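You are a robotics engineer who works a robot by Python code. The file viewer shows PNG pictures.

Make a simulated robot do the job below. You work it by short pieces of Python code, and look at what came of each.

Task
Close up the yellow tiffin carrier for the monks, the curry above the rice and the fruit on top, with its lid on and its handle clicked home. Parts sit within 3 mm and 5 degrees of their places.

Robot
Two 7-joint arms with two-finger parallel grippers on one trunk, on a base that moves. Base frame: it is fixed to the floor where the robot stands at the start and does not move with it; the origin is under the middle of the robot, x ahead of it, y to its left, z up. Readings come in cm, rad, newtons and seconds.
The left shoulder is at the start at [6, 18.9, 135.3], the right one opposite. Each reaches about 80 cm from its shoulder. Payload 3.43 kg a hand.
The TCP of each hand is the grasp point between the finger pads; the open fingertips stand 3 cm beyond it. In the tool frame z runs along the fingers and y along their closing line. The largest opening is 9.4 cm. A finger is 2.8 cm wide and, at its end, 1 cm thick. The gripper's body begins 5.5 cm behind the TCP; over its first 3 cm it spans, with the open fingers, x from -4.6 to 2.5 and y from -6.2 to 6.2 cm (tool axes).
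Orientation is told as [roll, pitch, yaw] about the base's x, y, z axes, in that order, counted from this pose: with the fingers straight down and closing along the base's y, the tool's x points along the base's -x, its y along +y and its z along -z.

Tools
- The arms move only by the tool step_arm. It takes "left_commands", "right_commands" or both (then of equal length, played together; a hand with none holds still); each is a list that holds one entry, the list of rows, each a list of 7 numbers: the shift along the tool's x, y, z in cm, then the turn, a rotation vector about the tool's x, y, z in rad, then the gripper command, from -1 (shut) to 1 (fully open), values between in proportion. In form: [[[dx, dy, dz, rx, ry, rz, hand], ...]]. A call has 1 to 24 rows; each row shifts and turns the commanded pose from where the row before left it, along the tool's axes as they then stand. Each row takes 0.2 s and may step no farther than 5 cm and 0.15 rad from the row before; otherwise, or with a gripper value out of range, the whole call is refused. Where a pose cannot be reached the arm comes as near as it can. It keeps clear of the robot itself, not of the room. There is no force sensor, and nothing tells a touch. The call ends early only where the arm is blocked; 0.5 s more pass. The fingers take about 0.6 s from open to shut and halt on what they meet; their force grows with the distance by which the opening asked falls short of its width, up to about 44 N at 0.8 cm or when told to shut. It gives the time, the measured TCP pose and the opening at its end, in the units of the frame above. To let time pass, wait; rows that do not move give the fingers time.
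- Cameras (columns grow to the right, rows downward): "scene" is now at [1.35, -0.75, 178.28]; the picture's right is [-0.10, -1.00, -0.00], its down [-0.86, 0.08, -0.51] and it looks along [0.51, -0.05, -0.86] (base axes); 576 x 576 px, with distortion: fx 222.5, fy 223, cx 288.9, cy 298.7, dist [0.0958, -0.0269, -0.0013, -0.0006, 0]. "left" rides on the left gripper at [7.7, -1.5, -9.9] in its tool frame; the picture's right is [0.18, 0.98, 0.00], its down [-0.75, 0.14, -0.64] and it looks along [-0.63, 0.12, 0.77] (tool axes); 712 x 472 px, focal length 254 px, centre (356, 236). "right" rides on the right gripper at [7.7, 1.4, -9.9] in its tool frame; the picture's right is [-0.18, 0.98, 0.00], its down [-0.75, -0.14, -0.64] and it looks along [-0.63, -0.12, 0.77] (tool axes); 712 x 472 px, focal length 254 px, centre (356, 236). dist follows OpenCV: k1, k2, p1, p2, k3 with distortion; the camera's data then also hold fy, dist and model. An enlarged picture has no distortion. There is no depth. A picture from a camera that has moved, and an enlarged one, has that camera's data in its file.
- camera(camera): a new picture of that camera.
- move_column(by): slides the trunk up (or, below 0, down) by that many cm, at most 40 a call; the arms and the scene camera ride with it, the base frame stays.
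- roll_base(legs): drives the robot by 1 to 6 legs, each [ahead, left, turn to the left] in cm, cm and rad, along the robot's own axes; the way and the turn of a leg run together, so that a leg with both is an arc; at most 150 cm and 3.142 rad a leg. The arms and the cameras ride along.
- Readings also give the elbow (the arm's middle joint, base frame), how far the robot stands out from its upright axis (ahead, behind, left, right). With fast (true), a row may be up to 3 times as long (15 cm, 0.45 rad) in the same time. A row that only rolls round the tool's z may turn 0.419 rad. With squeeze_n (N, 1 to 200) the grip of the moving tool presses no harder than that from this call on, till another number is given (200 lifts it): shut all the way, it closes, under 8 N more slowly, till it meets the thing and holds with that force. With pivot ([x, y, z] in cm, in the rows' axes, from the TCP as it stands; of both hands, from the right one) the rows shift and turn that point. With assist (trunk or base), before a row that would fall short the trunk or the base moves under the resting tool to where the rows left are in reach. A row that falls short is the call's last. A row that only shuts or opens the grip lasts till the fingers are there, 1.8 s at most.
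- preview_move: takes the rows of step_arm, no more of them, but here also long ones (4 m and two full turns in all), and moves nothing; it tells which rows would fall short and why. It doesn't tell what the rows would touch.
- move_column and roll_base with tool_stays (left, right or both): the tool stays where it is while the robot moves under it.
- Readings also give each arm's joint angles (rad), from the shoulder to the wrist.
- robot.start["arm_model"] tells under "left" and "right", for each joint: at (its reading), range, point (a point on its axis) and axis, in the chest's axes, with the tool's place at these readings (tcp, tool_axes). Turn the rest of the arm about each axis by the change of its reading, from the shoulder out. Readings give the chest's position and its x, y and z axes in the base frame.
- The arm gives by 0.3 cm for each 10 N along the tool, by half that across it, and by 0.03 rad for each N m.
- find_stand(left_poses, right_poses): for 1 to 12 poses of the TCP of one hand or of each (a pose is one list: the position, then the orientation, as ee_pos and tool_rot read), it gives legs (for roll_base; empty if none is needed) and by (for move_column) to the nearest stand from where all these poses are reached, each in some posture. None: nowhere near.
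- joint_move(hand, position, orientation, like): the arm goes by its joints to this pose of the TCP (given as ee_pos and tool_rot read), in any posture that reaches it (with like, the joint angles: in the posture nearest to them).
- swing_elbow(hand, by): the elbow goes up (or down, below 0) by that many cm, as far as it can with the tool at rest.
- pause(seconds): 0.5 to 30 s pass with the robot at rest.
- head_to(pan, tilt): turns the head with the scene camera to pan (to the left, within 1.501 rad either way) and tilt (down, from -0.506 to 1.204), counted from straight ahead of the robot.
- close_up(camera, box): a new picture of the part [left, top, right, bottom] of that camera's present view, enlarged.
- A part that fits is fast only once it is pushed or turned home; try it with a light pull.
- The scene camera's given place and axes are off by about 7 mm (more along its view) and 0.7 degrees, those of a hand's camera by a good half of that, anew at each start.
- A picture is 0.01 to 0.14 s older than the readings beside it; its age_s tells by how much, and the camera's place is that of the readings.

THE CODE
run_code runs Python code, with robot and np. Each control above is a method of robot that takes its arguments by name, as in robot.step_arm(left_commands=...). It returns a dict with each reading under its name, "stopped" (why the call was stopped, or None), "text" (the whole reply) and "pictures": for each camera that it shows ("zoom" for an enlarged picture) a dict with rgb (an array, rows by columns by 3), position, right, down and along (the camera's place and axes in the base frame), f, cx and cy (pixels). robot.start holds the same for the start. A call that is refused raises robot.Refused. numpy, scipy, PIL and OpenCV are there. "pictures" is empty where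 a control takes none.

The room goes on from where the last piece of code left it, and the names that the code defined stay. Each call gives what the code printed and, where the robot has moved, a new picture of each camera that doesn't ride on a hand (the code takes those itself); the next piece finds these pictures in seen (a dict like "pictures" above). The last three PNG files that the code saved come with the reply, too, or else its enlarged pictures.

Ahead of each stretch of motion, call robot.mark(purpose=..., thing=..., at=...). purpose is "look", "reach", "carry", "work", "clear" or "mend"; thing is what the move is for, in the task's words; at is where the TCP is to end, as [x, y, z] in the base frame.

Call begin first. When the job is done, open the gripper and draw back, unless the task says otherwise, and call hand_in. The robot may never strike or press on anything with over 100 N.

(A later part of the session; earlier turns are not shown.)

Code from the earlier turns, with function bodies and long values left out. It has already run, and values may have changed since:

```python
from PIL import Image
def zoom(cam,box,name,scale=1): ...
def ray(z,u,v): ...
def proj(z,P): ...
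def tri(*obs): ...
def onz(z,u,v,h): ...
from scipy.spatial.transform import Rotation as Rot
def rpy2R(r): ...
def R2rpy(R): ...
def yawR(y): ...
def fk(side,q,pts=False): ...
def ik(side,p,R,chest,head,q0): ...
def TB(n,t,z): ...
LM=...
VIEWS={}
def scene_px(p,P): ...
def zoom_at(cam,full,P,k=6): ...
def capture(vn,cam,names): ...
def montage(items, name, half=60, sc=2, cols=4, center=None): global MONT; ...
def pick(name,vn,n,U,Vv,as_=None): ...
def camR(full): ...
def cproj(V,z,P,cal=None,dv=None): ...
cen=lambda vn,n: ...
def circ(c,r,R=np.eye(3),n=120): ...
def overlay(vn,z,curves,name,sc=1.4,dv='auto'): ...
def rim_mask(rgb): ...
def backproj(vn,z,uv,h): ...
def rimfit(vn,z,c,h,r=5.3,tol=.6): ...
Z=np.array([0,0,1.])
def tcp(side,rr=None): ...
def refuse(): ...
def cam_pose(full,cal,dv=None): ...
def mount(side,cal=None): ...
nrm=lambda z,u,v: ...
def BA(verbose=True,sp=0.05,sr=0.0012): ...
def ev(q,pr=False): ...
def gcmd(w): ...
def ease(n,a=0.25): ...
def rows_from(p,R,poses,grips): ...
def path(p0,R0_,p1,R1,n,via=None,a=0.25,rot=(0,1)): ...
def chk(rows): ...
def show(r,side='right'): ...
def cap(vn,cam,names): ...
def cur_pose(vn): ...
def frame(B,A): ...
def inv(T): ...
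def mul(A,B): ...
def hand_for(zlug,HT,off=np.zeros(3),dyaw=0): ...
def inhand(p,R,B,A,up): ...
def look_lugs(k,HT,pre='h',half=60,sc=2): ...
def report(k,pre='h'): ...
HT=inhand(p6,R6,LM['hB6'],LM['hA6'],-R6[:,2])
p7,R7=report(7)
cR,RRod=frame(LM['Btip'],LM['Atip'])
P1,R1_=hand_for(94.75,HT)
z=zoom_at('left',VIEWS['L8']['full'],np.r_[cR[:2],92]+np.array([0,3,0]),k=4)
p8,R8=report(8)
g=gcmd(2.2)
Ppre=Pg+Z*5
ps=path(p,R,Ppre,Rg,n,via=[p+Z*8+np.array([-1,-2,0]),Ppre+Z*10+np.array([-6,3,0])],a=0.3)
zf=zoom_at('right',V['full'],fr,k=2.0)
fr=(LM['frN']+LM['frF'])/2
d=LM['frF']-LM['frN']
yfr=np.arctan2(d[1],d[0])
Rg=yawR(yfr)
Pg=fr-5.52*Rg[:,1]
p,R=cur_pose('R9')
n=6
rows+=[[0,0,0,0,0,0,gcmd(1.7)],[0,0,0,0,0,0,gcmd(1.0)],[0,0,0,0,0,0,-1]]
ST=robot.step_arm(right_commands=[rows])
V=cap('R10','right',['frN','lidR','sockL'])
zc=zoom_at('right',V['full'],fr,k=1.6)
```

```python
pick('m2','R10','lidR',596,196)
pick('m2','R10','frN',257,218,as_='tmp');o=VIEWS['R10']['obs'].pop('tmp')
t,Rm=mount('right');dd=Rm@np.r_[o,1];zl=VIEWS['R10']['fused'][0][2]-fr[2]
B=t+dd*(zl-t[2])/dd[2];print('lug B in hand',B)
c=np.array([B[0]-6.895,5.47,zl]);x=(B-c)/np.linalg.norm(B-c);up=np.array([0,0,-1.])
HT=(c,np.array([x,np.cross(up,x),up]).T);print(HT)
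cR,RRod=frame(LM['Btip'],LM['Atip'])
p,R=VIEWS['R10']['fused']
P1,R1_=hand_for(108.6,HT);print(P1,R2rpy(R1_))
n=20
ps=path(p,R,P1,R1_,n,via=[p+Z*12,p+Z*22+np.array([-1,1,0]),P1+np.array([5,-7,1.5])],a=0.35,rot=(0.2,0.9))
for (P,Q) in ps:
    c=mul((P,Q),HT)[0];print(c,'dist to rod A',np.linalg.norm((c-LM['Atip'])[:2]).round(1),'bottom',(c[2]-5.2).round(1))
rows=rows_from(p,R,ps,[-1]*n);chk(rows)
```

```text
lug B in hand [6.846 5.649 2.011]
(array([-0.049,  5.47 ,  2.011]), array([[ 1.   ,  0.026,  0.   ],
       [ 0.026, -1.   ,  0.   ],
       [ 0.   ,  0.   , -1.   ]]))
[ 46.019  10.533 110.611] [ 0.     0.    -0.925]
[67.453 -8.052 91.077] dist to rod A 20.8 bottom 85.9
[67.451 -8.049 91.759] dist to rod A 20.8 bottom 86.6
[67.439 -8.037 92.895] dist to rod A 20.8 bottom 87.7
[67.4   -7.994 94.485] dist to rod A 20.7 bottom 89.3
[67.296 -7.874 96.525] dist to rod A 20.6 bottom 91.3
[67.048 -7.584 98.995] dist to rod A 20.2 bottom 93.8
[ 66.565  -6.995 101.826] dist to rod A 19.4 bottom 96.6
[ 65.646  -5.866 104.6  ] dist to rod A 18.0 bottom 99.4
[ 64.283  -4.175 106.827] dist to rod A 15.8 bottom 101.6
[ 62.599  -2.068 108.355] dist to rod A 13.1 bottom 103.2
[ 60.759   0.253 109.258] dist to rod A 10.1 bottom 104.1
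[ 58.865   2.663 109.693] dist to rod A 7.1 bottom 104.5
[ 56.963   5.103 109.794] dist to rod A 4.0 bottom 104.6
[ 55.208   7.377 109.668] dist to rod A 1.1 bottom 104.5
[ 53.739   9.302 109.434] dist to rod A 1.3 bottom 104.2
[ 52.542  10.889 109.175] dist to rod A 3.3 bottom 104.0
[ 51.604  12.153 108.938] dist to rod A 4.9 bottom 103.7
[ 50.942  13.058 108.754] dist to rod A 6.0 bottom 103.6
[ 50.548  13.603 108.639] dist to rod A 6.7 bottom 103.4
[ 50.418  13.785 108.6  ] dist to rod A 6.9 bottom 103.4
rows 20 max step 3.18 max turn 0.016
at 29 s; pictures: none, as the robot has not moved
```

```python
robot.mark(purpose='carry',thing='fruit tier',at=[float(x) for x in P1])
ST=robot.step_arm(right_commands=[rows]);show(ST)
look_lugs(11,HT)
Image.fromarray(np.vstack([VIEWS['L11']['full']['rgb'],VIEWS['R11']['full']['rgb']])).save('a.png')
```

```text
None t 33.3 [46.1, 10.66, 110.24] [0.0, -0.004, -0.927] w 0.59 [-0.653, 0.679, 0.445, 1.426, -0.007, 0.592, 1.852] chest [8.78, -7.5, 135.2]
pred [ 54.456   8.298 108.301] [ 46.474  19.543 108.251] [ 46.055  10.685 110.288] [-0.    -0.004 -0.928]
at 33 s; pictures: scene, m1.png, m2.png, a.png
```

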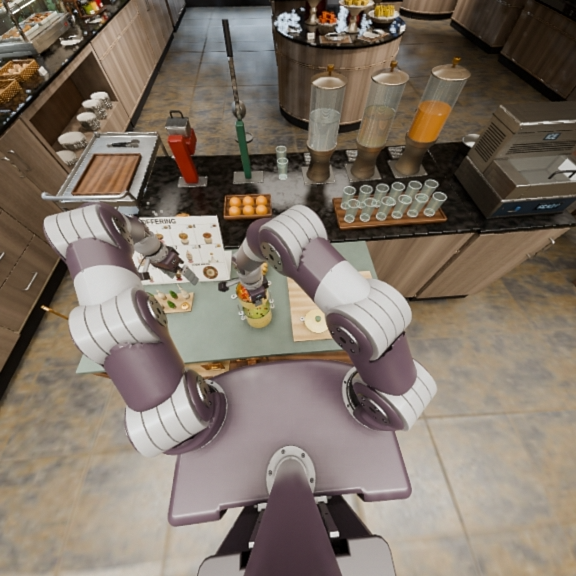

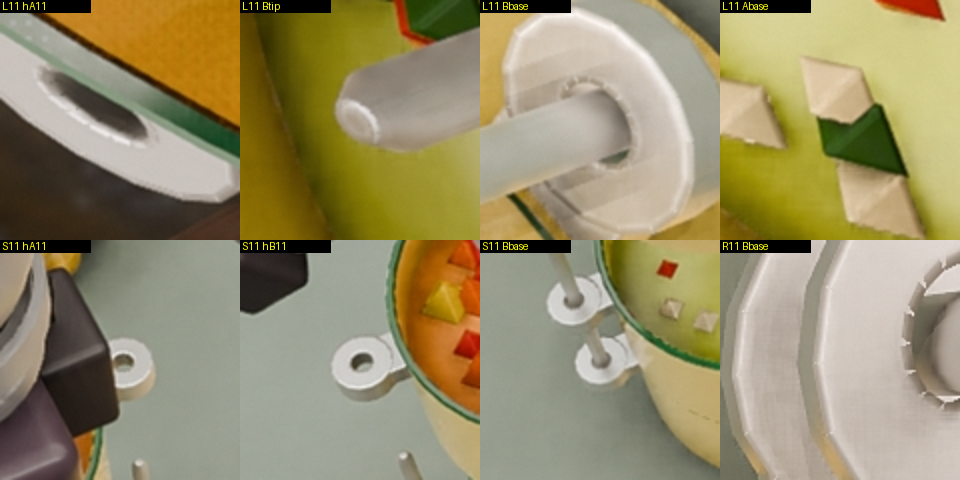

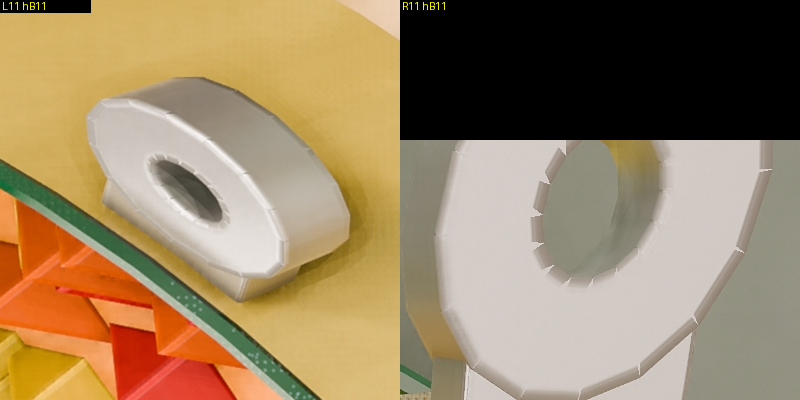

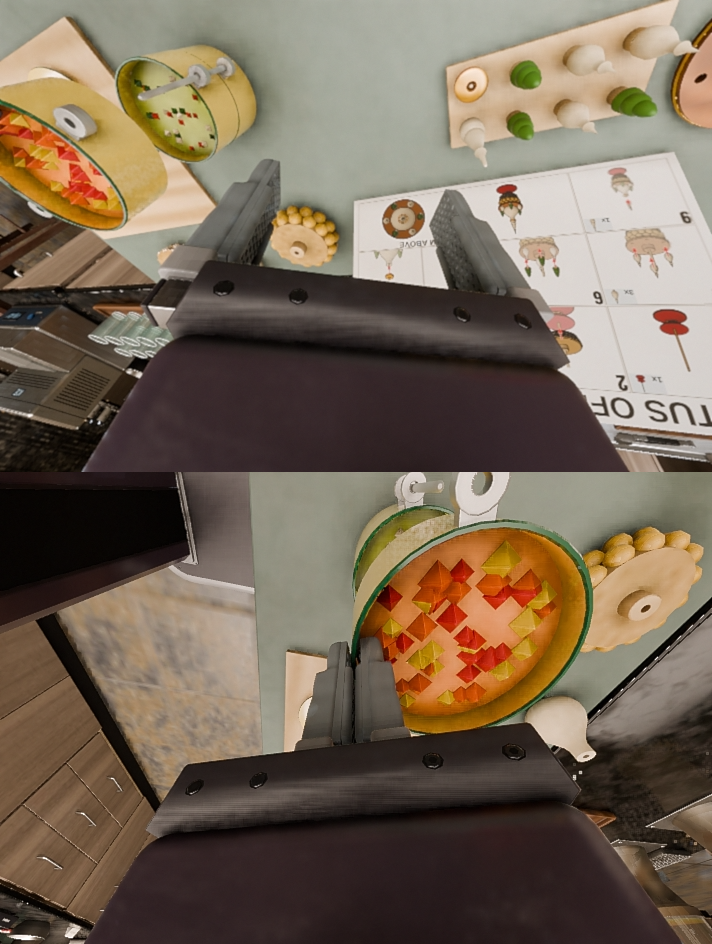

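```python
for v,n,U,V_ in [('L11','hA11',96,105),('L11','Bbase',599,122),('L11','Btip',357,121),('S11','hA11',125,362),('S11','hB11',361,362),('S11','Bbase',601,360)]: pick('m1',v,n,U,V_)
pick('m2','L11','hB11',188,190);pick('m2','R11','hB11',600,203)
BA(False);p,R=report(11)
HT=inhand(p,R,LM['hB11'],LM['hA11'],-R[:,2]);print(HT)
cR,RRod=frame(LM['Btip'],LM['Atip'])
P1,R1_=hand_for(103.7,HT);print(P1,R2rpy(R1_))
n=7
rows=rows_from(p,R,path(p,R,P1,R1_,n,via=[P1+Z*3.5],a=0.4,rot=(0,.6)),[-1]*n);chk(rows)
assert np.linalg.norm((P1-p)[:2])<0.5
robot.mark(purpose='carry',thing='fruit tier',at=[float(x) for x in P1])
ST=robot.step_arm(right_commands=[rows]);show(ST)
look_lugs(12,HT)
```

```text
hA11 [ 54.38    8.17  108.266] [-0.056 -0.003  5.894] [0.03  0.047 5.894]
hB11 [ 46.414  19.489 108.245] [-0.029  0.099  5.859] [ 0.097 -0.034  5.859]
13.841235869084624
[ 45.98   10.663 110.264] [-0.001 -0.003 -0.928]
in hand [-7.025  5.228  2.018] [6.81  5.642 1.991]
(array([-0.108,  5.435,  2.004]), array([[ 1.   ,  0.03 , -0.002],
       [ 0.03 , -1.   , -0.   ],
       [-0.002,  0.   , -1.   ]]))
[ 46.042  10.586 105.704] [-0.    -0.002 -0.922]
rows 7 max step 1.08 max turn 0.002
None t 35.0 [46.01, 10.63, 105.78] [0.002, -0.003, -0.919] w 0.59 [-0.651, 0.782, 0.473, 1.374, -0.003, 0.51, 1.84] chest [8.79, -7.5, 135.2]
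pred [ 54.446   8.158 103.792] [ 46.416  19.369 103.785] [ 46.038  10.555 105.782] [ 0.002 -0.003 -0.919]
at 35 s; pictures: scene, m1.png, m2.png
```

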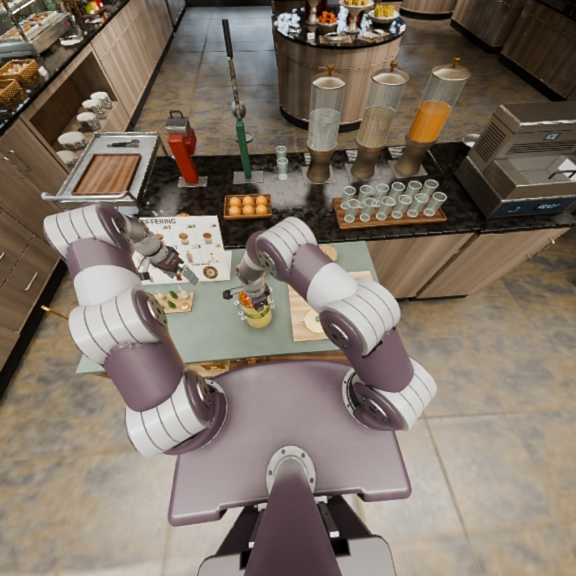

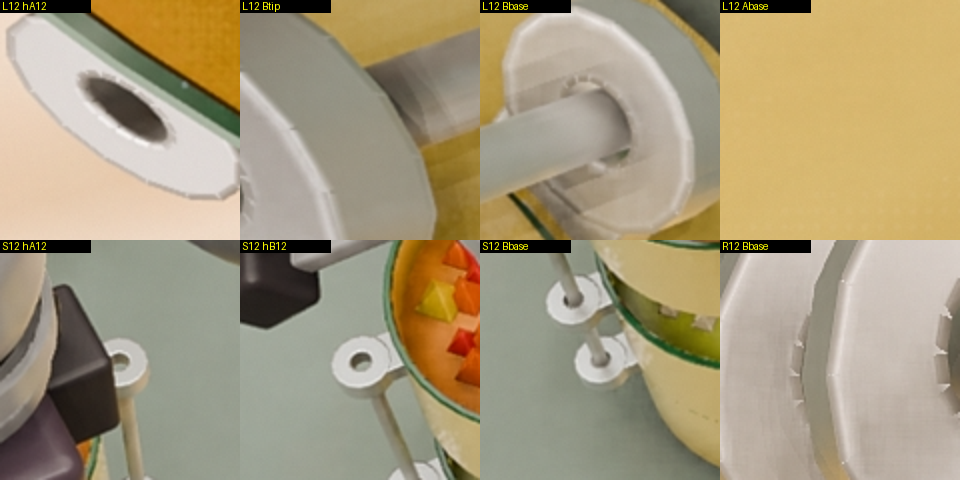

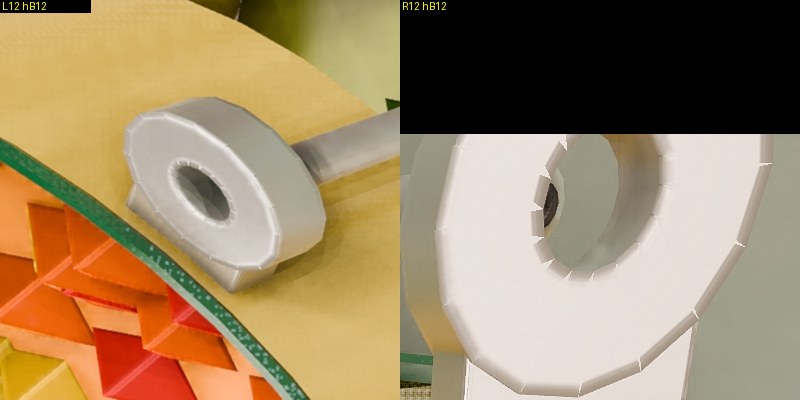

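```python
for v,n,U,V_ in [('L12','hA12',126,108),('L12','Bbase',599,122),('S12','hA12',120,361),('S12','hB12',360,361),('S12','Bbase',600,360)]: pick('m1',v,n,U,V_)
pick('m2','L12','hB12',202,190);pick('m2','R12','hB12',600,197)
BA(False);p,R=report(12)
HT=inhand(p,R,LM['hB12'],LM['hA12'],-R[:,2])
cR,RRod=frame(LM['Btip'],LM['Atip'])
err=max(np.linalg.norm((LM['hA12']-LM['Atip'])[:2]),np.linalg.norm((LM['hB12']-LM['Btip'])[:2]));print(err)
assert err<0.12
P1,R1_=hand_for(99.72,HT);print(P1,R2rpy(R1_))
n=10
rows=rows_from(p,R,path(p,R,P1,R1_,n,via=[P1+Z*3.6],a=0.3,rot=(0,.3)),[-1]*n);chk(rows)
robot.mark(purpose='carry',thing='fruit tier',at=[float(x) for x in P1])
ST=robot.step_arm(right_commands=[rows]);show(ST)
look_lugs(13,HT)
z=zoom_at('left',VIEWS['L13']['full'],np.r_[cR[:2],96]+np.array([0,3,0]),k=3.2);Image.fromarray(z['rgb']).resize((1068,708),Image.BICUBIC).save('a.png')
```

```text
hA12 [ 54.427   8.161 103.684] [-0.02  -0.01   1.316] [0.004 0.022 1.316]
hB12 [ 46.347  19.393 103.708] [-0.112  0.004  1.325] [0.069 0.088 1.325]
13.836189960784635
[ 45.968  10.556 105.762] [ 0.001 -0.002 -0.919]
in hand [-7.03   5.27   2.102] [6.801 5.657 2.047]
0.11185568292649795
[ 46.02   10.585 101.795] [-0.    -0.004 -0.924]
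rows 10 max step 0.57 max turn 0.002
None t 37.1 [45.98, 10.59, 101.83] [0.004, -0.003, -0.926] w 0.59 [-0.653, 0.881, 0.489, 1.311, -0.012, 0.454, 1.857] chest [8.77, -7.52, 135.2]
pred [54.412  8.097 99.783] [46.446 19.353 99.795] [ 45.979  10.536 101.837] [ 0.005 -0.003 -0.927]
at 37 s; pictures: scene, m1.png, m2.png, a.png
```

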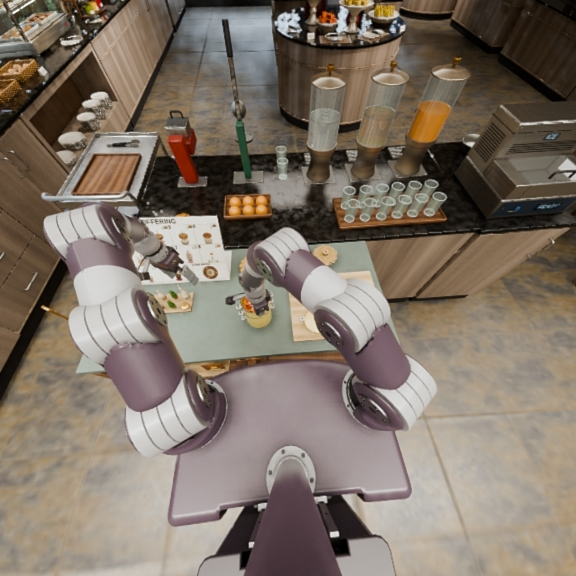

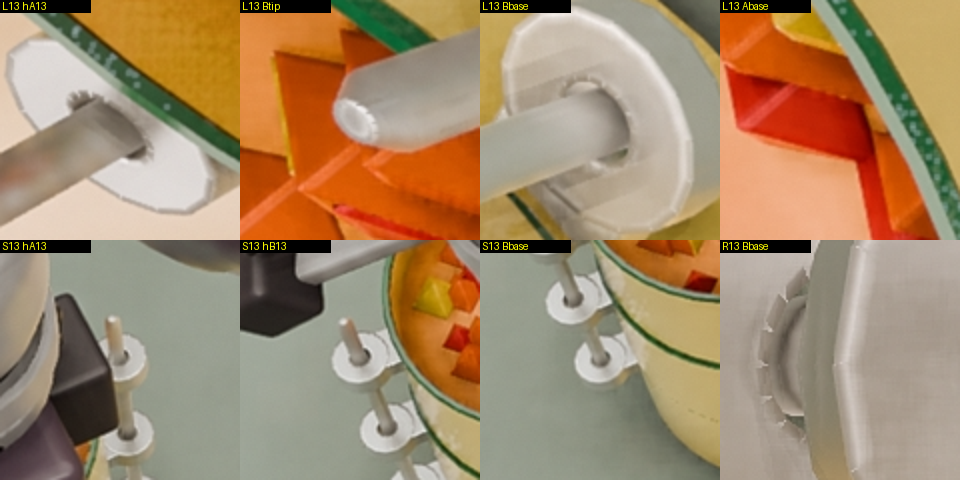

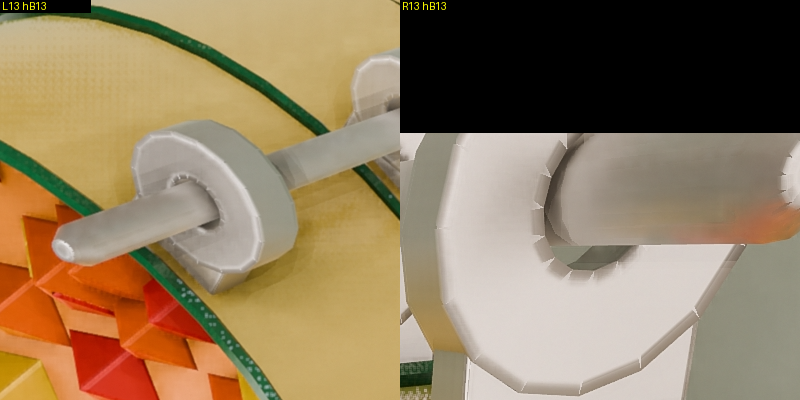

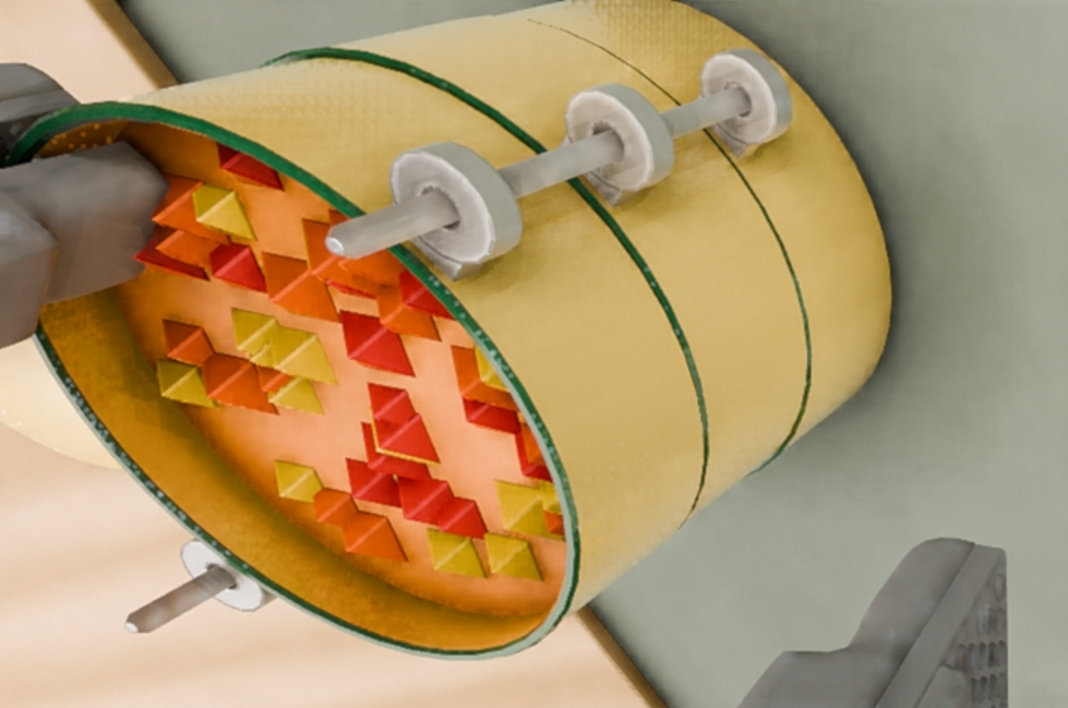

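```python
for v,n,U,V_ in [('L13','hA13',110,125),('L13','Bbase',598,122),('L13','Btip',355,121),('S13','hA13',120,358),('S13','hB13',360,357),('S13','Bbase',599,359)]: pick('m1',v,n,U,V_)
pick('m2','L13','hB13',197,201);pick('m2','R13','hB13',600,195)
pick('m1','S13','hB13',387,428,as_='cB');VIEWS['L13']['obs']['cB']=nrm(z,607/1.5,143/1.5);LM['cB']=LM['Bbase']+Z*5
BA(False);p13,R13=report(13);print(LM['Bbase'],LM['cB'],LM['hB13'],LM['Btip'])
lid=(LM['lidL']+LM['lidR'])/2;print(lid,LM['knob'])
zk=VIEWS['L1']['z']['knob'];k=LM['knob']
overlay('L1',zk,[(circ(k,1.2,n=50),'red'),(circ(k-Z*2.0,1.2,n=50),'blue'),(circ(k-Z*2.3,5.7),'blue'),(circ(k-Z*2.6,5.7),'cyan')],'a',sc=1.3)
zk=VIEWS['L2']['z']['knob']
overlay('L2',zk,[(circ(k,1.2,n=50),'red'),(circ(k-Z*2.0,1.2,n=50),'blue'),(circ(k-Z*2.3,5.7),'blue'),(circ(k-Z*2.6,5.7),'cyan')],'b',sc=1.3)
```

```text
hA13 [54.419  8.052 99.828] [-0.024 -0.124 -2.538] [-0.087  0.091 -2.538]
hB13 [46.448 19.361 99.826] [-0.005 -0.032 -2.556] [-0.023  0.022 -2.556]
13.83628990547577
[ 46.004  10.528 101.844] [ 0.005 -0.003 -0.927]
in hand [-7.025  5.235  2.065] [6.805 5.648 2.023]
[46.44  19.406 89.866] [46.376 19.364 94.879] [46.448 19.361 99.826] [ 46.453  19.393 102.382]
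[ 52.337 -12.597  86.841] [ 52.314 -12.613  89.244]
at 37 s; pictures: a.png, b.png
```

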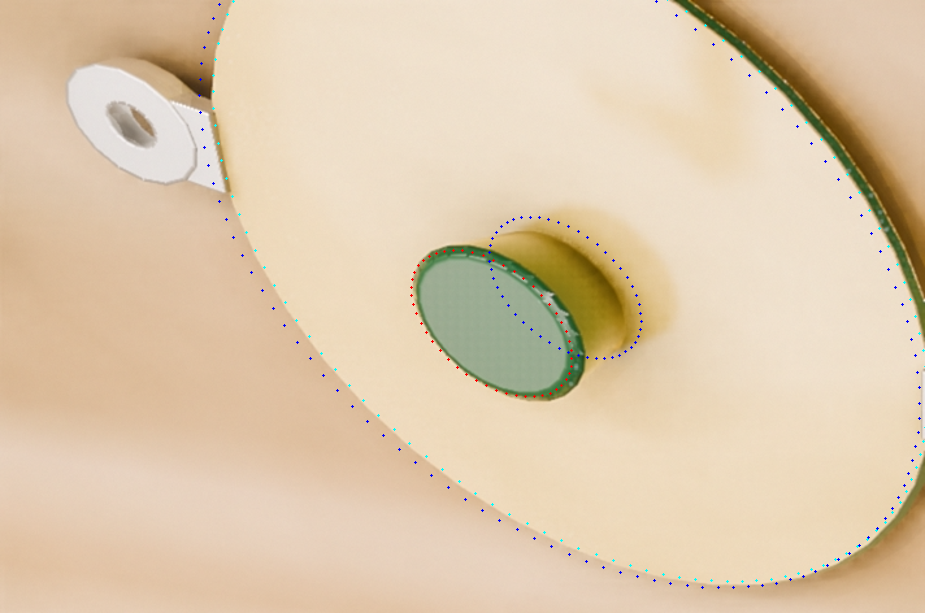

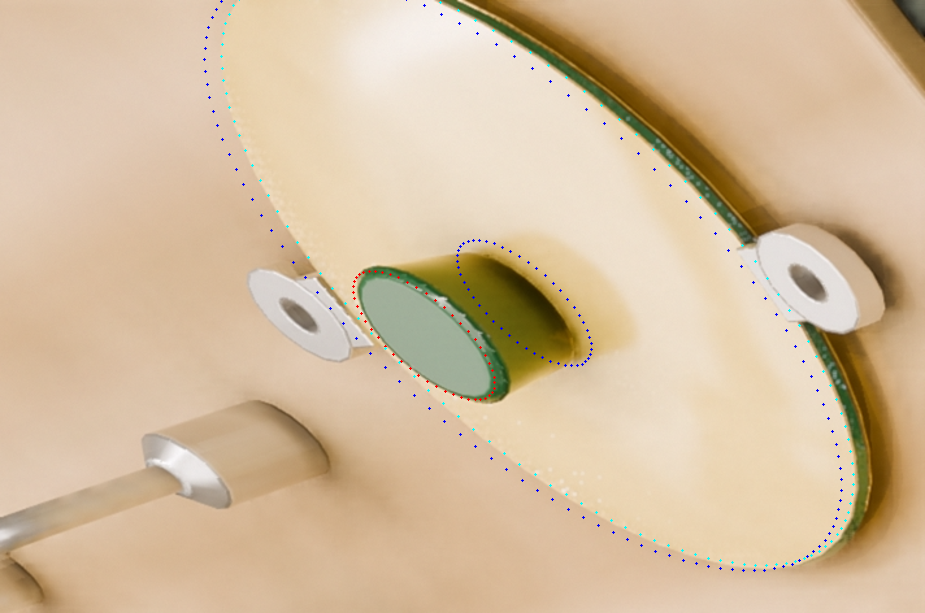

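```python
g=gcmd(1.8)
robot.mark(purpose='clear',thing='fruit tier',at=[float(x) for x in p13+Z*3.2])
rows=[[0,0,0,0,0,0,gcmd(1.1)],[0,0,0,0,0,0,g]]+rows_from(p13,R13,[(p13+Z*h,R13) for h in(0.4,1.2,2.2,3.2)],[g]*4)
ST=robot.step_arm(right_commands=[rows]);show(ST)
p,R=tcp('right')
d=LM['lidR']-LM['lidL'];ylid=np.arctan2(d[1],d[0])+np.pi/2;Rg=yawR(ylid)
Pg=np.r_[((LM['knob']+lid)/2)[:2],90.65];Ppre=Pg+Z*5;print(Pg,ylid)
n=13
ps=path(p,R,Ppre,Rg,n,via=[p+Z*3+np.array([-1,-6,0]),Ppre+Z*9+np.array([-2,3,0])],a=0.3)
rows=rows_from(p,R,ps,np.interp(np.arange(n),[4,10],[g,gcmd(4.6)]));chk(rows)
for P,_ in ps[:7]: print(P,np.linalg.norm((P-LM['Atip'])[:2]).round(1))
robot.mark(purpose='reach',thing='lid',at=[float(x) for x in Ppre])
ST=robot.step_arm(right_commands=[rows]);show(ST)
V=cap('R14','right',['lidL','lidR','knob','sockL','sockR'])
montage([('R14',n) for n in V['z']],'m2',center=cen,half=170,sc=1,cols=3)
cap('L14','left',['Atip','Btip','Bbase','hA13','hB13','cB'])
cap('S14','scene',['Atip','Btip','Bbase','hA13','hB13','cB','sockL','sockR'])
montage([(v,n) for v in('L14','S14') for n in VIEWS[v]['z']],'m1',center=cen)
Image.fromarray(np.vstack([VIEWS['L14']['full']['rgb'],V['full']['rgb']])).save('a.png')
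```

```text
None t 39.2 [46.03, 10.35, 105.1] [0.002, -0.001, -0.926] w 1.76 [-0.648, 0.796, 0.48, 1.363, -0.007, 0.497, 1.848] chest [8.74, -7.53, 135.2]
[ 52.325 -12.605  90.65 ] 0.05582395686871733
rows 13 max step 3.09 max turn 0.108
[ 45.979   9.994 105.266] 8.7
[ 45.907   8.878 105.665] 8.6
[ 45.994   6.94  106.048] 8.5
[ 46.393   4.201 106.141] 9.0
[ 47.064   1.207 105.795] 10.1
[ 47.876  -1.681 105.066] 11.8
[ 48.773  -4.431 103.985] 13.8
None t 42.1 [52.28, -12.43, 95.69] [-0.003, 0.004, 0.055] w 4.58 [-0.079, 0.901, 0.614, 1.511, -0.016, 0.117, 0.305] chest [8.64, -7.63, 135.53]
at 42 s; pictures: scene, m2.png, m1.png, a.png
```

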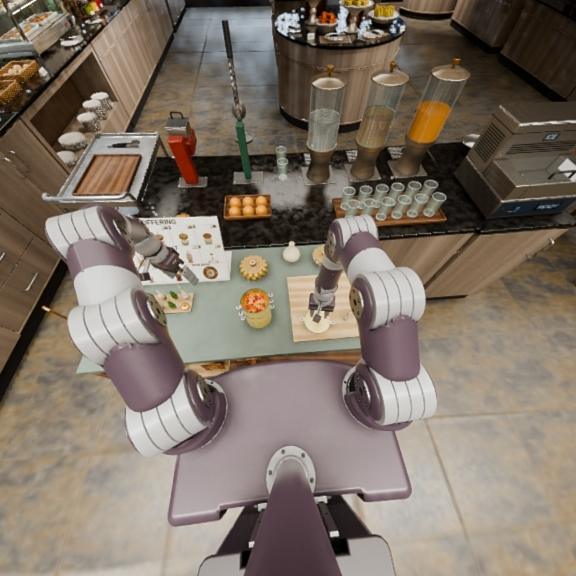

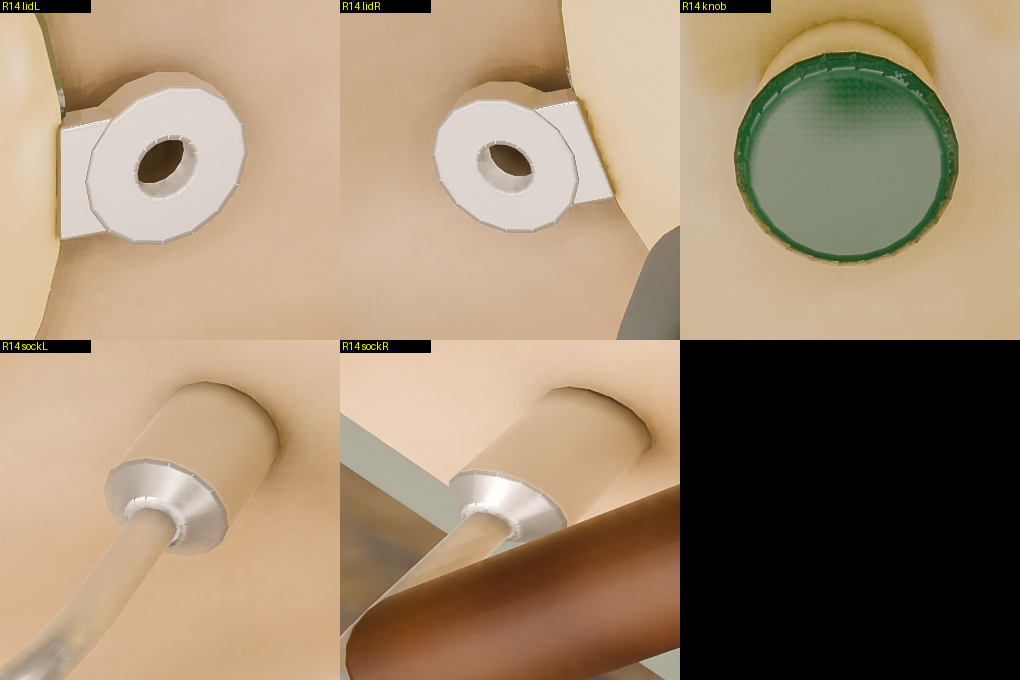

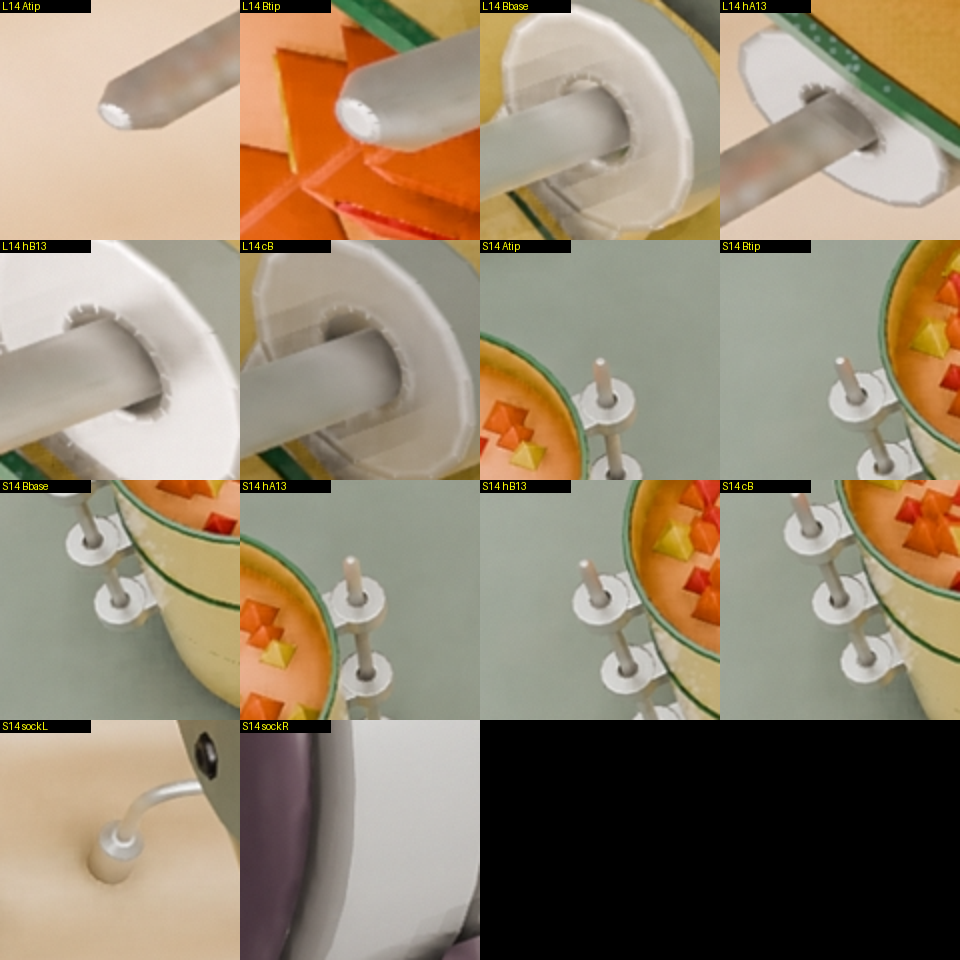

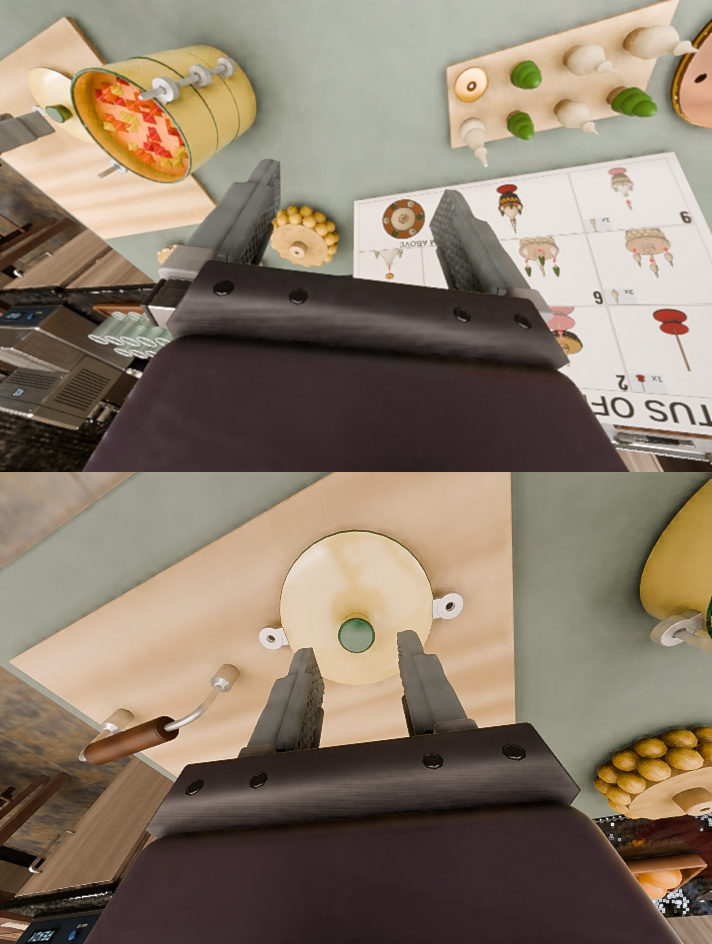

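```python
for n,U,V_ in [('lidL',166,167),('lidR',505,167),('knob',846,164),('sockL',166,506)]: pick('m2','R14',n,U,V_)
for v,n,U,V_ in [('L14','Atip',114,116),('L14','Btip',358,120),('L14','Bbase',598,120),('S14','Atip',600,361),('S14','Btip',840,361),('S14','Bbase',120,603)]: pick('m1',v,n,U,V_)
BA(False)
lid=(LM['lidL']+LM['lidR'])/2
d=LM['lidR']-LM['lidL'];ylid=np.arctan2(d[1],d[0])+np.pi/2;Rg=yawR(ylid)
Pg=np.r_[((LM['knob']+lid)/2)[:2],90.65];print(Pg,ylid,LM['knob'],lid)
p,R=cur_pose('R14')
n=6
rows=rows_from(p,R,path(p,R,Pg,Rg,n,via=[Pg+Z*3],a=0.4,rot=(0,.6)),np.linspace(gcmd(4.6),gcmd(3.8),n))
rows+=[[0,0,0,0,0,0,gcmd(3.8)],[0,0,0,0,0,0,gcmd(2.7)],[0,0,0,0,0,0,-1]]
robot.mark(purpose='reach',thing='lid',at=[float(x) for x in Pg])
ST=robot.step_arm(right_commands=[rows]);show(ST)
V=cap('R15','right',['lidL','lidR','sockL'])
print(V['fused'][0],R2rpy(V['fused'][1]))
montage([('R15',n) for n in V['z']],'m2',center=cen,half=170,sc=1,cols=3)
z=zoom_at('left',VIEWS['L14']['full'],LM['knob'],k=6)
Image.fromarray(np.vstack([z['rgb'],V['full']['rgb']])).save('a.png')
```

```text
[ 52.323 -12.616  90.65 ] 0.05544781473709737 [ 52.306 -12.621  89.225] [ 52.339 -12.612  86.824]
None t 44.5 [52.4, -12.49, 90.74] [-0.003, -0.007, 0.053] w 2.43 [-0.073, 1.075, 0.602, 1.382, -0.024, 0.073, 0.311] chest [8.53, -7.59, 135.46]
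[ 52.441 -12.511  90.691] [-0.002 -0.008  0.053]
at 45 s; pictures: scene, m2.png, a.png
```

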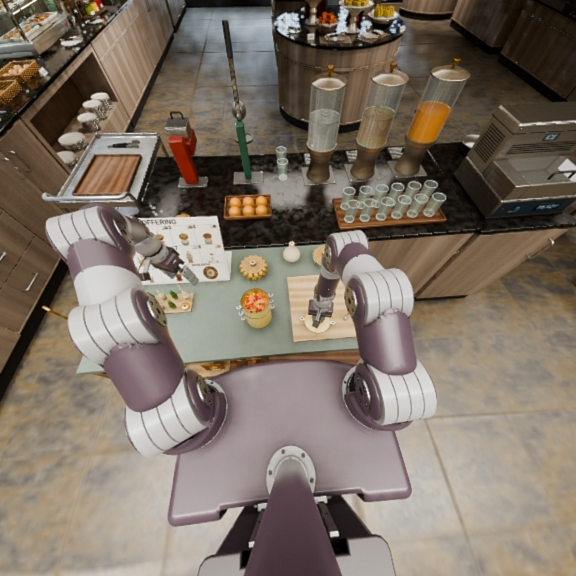

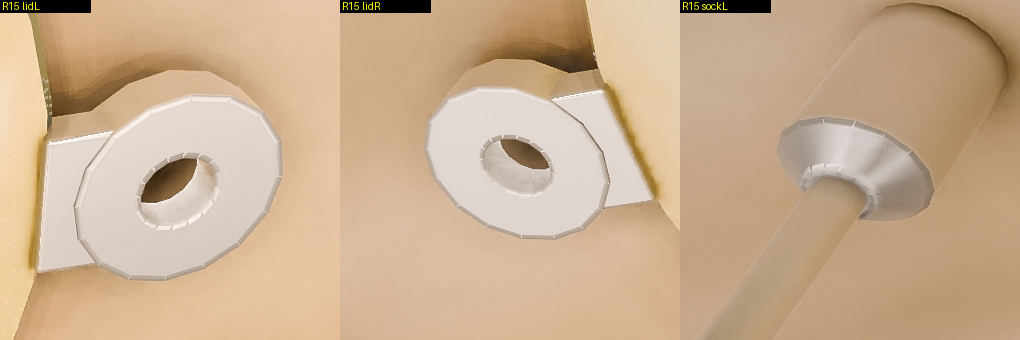

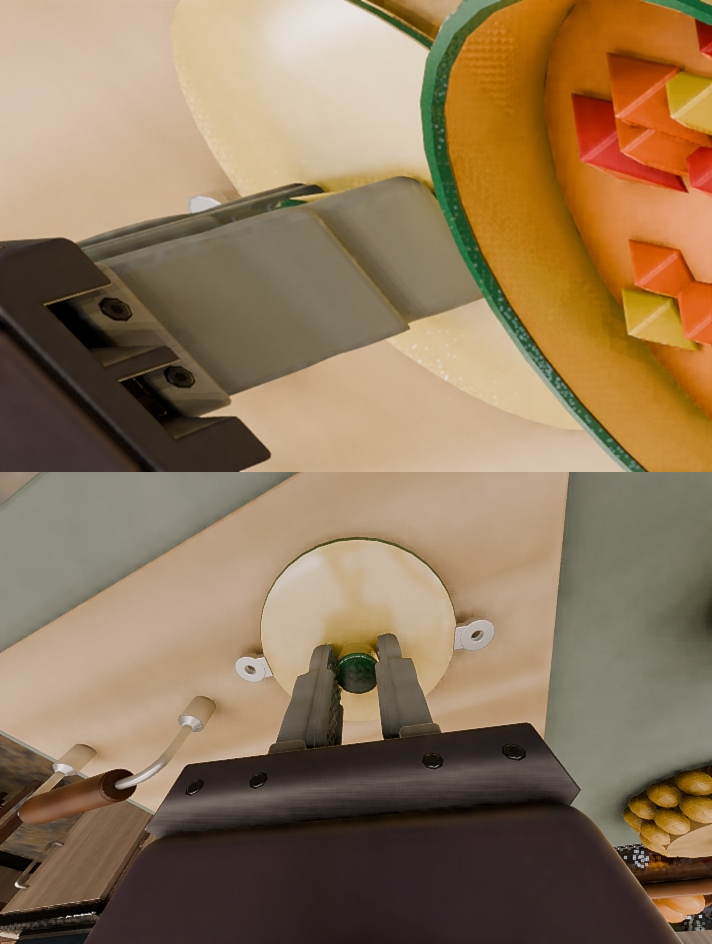

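```python
V=VIEWS['R15'];p,R=V['fused']
pts={}
for n,U,V_ in [('lidL',180,190),('lidR',517,165)]:
    pick('m2','R15',n,U,V_,as_='tmp');o=V['obs'].pop('tmp');t,Rm=mount('right');dd=R@Rm@np.r_[o,1];c=p+R@t
    pts[n]=c+dd*(lid[2]-c[2])/dd[2]
print(pts,np.linalg.norm(pts['lidL']-pts['lidR']))
HT=inhand(p,R,pts['lidL'],pts['lidR'],Z);print(HT)
cR,RRod=frame(LM['Btip'],LM['Atip'])
P1,R1_=hand_for(105.4,HT);print(P1,R2rpy(R1_))
n=16
ps=path(p,R,P1,R1_,n,via=[p+Z*16,p+Z*26+np.array([0,2,0]),P1+np.array([0,-8,2.5])],a=0.3,rot=(0.15,0.9))
for (P,Q) in ps:
    c=mul((P,Q),HT)[0];print(c,'dist to rod A',np.linalg.norm((c-LM['Atip'])[:2]).round(1),'bottom',(c[2]-1.1).round(1))
rows=rows_from(p,R,ps,[-1]*n);chk(rows)
print(robot.preview_move(right_commands=[rows])['text'])
```

```text
{'lidL': array([52.177, -5.6  , 86.824]), 'lidR': array([ 52.669, -19.393,  86.824])} 13.802454078611323
(array([0.048, 0.024, 3.867]), array([[-0.017,  1.   , -0.008],
       [ 1.   ,  0.017, -0.002],
       [-0.002, -0.008, -1.   ]]))
[ 50.477  13.77  109.268] [-0.002 -0.008  0.635]
[ 52.423 -12.496  87.218] dist to rod A 20.8 bottom 86.1
[ 52.423 -12.488  88.401] dist to rod A 20.7 bottom 87.3
[ 52.422 -12.448  90.371] dist to rod A 20.7 bottom 89.3
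[ 52.415 -12.31   93.127] dist to rod A 20.6 bottom 92.0
[ 52.387 -11.916  96.652] dist to rod A 20.2 bottom 95.6
[ 52.316 -11.049 100.33 ] dist to rod A 19.3 bottom 99.2
[ 52.169  -9.414 103.726] dist to rod A 17.7 bottom 102.6
[ 51.919  -6.737 106.351] dist to rod A 15.1 bottom 105.3
[ 51.593  -3.26  107.754] dist to rod A 11.8 bottom 106.7
[ 51.256   0.483 108.104] dist to rod A 8.3 bottom 107.0
[ 50.945   4.237 107.785] dist to rod A 5.3 bottom 106.7
[ 50.697   7.709 107.11 ] dist to rod A 3.8 bottom 106.0
[ 50.547  10.375 106.419] dist to rod A 4.5 bottom 105.3
[ 50.476  12.266 105.865] dist to rod A 5.7 bottom 104.8
[ 50.456  13.396 105.517] dist to rod A 6.6 bottom 104.4
[ 50.454  13.772 105.4  ] dist to rod A 6.9 bottom 104.3
rows 16 max step 3.78 max turn 0.069
every row is in reach
at 45 s; pictures: scene
```

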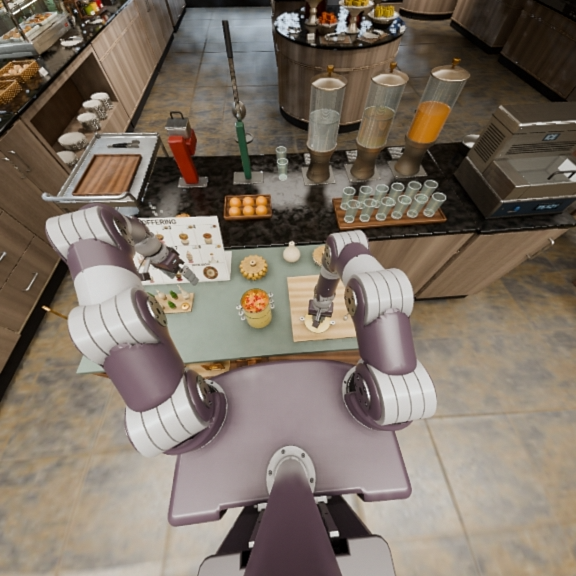

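```python
robot.mark(purpose='carry',thing='lid',at=[float(x) for x in P1])
ST=robot.step_arm(right_commands=[rows]);show(ST)
def look_lid(k,HT):
    V=cap('R%d'%k,'right',[])
    T=mul(V['fused'],HT);a,b='hA%d'%k,'hB%d'%k
    LM[b]=T[0]+T[1][:,0]*6.9;LM[a]=T[0]-T[1][:,0]*6.9;print('pred',LM[a],LM[b],V['fused'][0],R2rpy(V['fused'][1]))
    cap('R%d'%k,'right',[a,b,'Atip','Btip']);cap('L%d'%k,'left',[a,b,'Btip','Bbase','Atip']);cap('S%d'%k,'scene',[a,b,'Bbase'])
    montage([('L%d'%k,x) for x in(a,'Btip','Bbase','Atip')]+[('S%d'%k,x) for x in(a,b,'Bbase')],'m1',center=cen)
    montage([('R%d'%k,x) for x in(a,b,'Atip','Btip')]+[('L%d'%k,b)],'m2',center=cen,half=170,sc=1,cols=3)
    Image.fromarray(np.vstack([VIEWS['L%d'%k]['full']['rgb'],VIEWS['R%d'%k]['full']['rgb']])).save('a.png')
look_lid(16,HT)
```

```text
None t 48.2 [50.39, 13.54, 109.14] [0.004, -0.008, 0.639] w 2.42 [-0.614, 0.892, 0.305, 1.237, 0.0, 0.696, 0.243] chest [8.68, -7.5, 135.48]
pred [ 54.395   7.994 105.219] [ 46.346  19.204 105.294] [ 50.406  13.58  109.124] [ 0.003 -0.008  0.64 ]
at 48 s; pictures: scene, m1.png, m2.png, a.png
```

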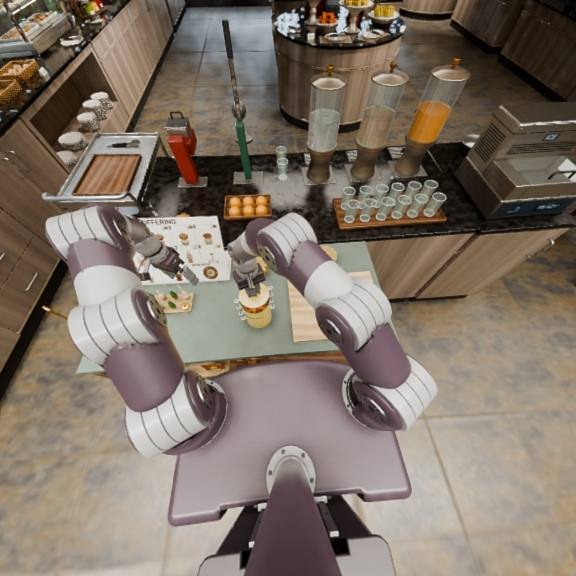

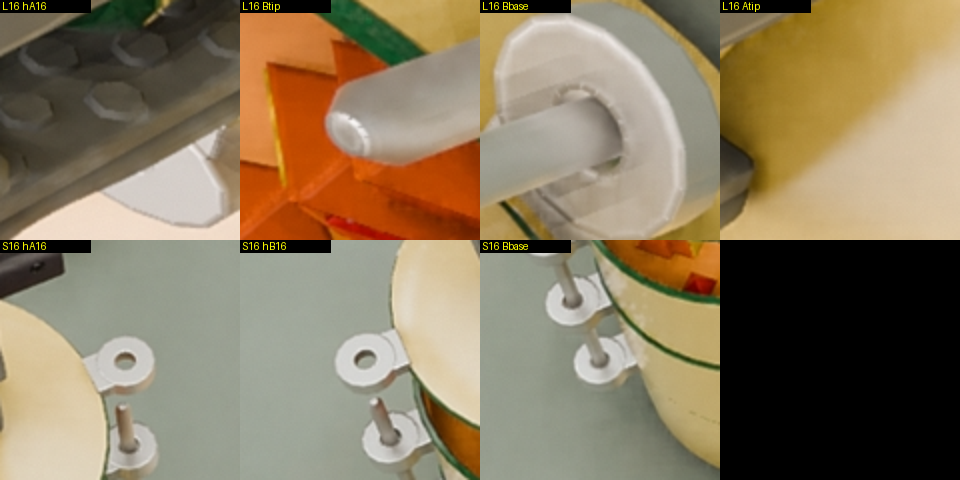

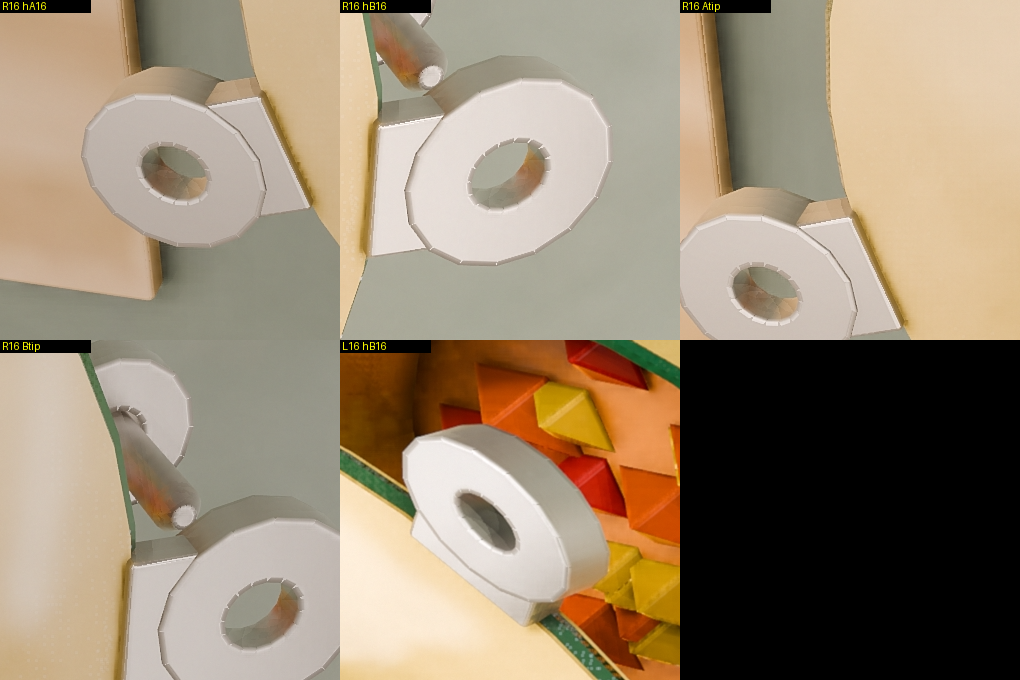

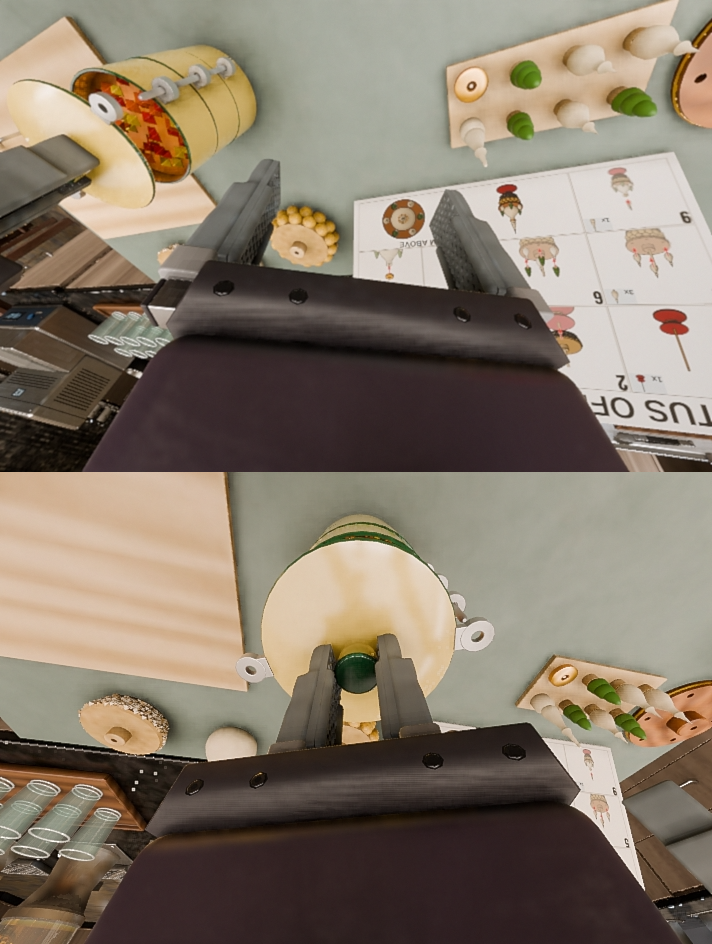

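```python
for v,n,U,V_ in [('L16','Btip',348,134),('L16','Bbase',590,130),('S16','hA16',125,361),('S16','hB16',365,358),('S16','Bbase',599,360)]: pick('m1',v,n,U,V_)
pick('m1','S16','hA16',123,407,as_='Atip');pick('m1','S16','hB16',376,401,as_='Btip')
for v,n,U,V_ in [('R16','hA16',174,172),('R16','hB16',509,174),('R16','Btip',183,517),('L16','hB16',486,521)]: pick('m2',v,n,U,V_)
BA(False);p,R=report(16)
HT2=inhand(p,R,LM['hB16'],LM['hA16'],R@HT[1][:,2]);print(HT2)
cR,RRod=frame(LM['Btip'],LM['Atip'])
HT=(HT2[0],Rot.from_matrix([HT[1],HT2[1],HT2[1]]).mean().as_matrix())
P1,R1_=hand_for(103.45,HT);print(P1,R2rpy(R1_))
n=5
assert np.linalg.norm((P1-p)[:2])<0.5
rows=rows_from(p,R,path(p,R,P1,R1_,n,via=[P1+Z*1.5],a=0.4,rot=(0,.6)),[-1]*n);chk(rows)
robot.mark(purpose='carry',thing='lid',at=[float(x) for x in P1])
ST=robot.step_arm(right_commands=[rows]);show(ST)
look_lid(17,HT)
```

```text
hA16 [ 54.422   7.918 105.192] [ 0.007 -0.275  2.795] [-0.228  0.154  2.795]
hB16 [ 46.336  19.049 105.426] [-0.092 -0.374  3.011] [-0.251  0.292  3.011]
13.75946834902488
[ 50.415  13.507 109.096] [ 0.002 -0.007  0.64 ]
in hand [ 0.15  -6.885  3.886] [-0.008  6.872  3.687]
(array([ 0.071, -0.007,  3.787]), array([[-0.011,  1.   , -0.008],
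       [ 1.   ,  0.011, -0.015],
       [-0.014, -0.008, -1.   ]]))
[ 50.428  13.87  107.237] [-0.01  -0.008  0.632]
rows 5 max step 0.64 max turn 0.007
None t 49.5 [50.39, 14.14, 107.29] [-0.01, -0.007, 0.628] w 2.42 [-0.627, 0.953, 0.3, 1.19, -0.019, 0.691, 0.279] chest [8.67, -7.48, 135.48]
pred [ 54.357   8.382 103.462] [ 46.405  19.66  103.468] [ 50.391  14.084 107.251] [-0.01  -0.007  0.627]
at 50 s; pictures: scene, m1.png, m2.png, a.png
```

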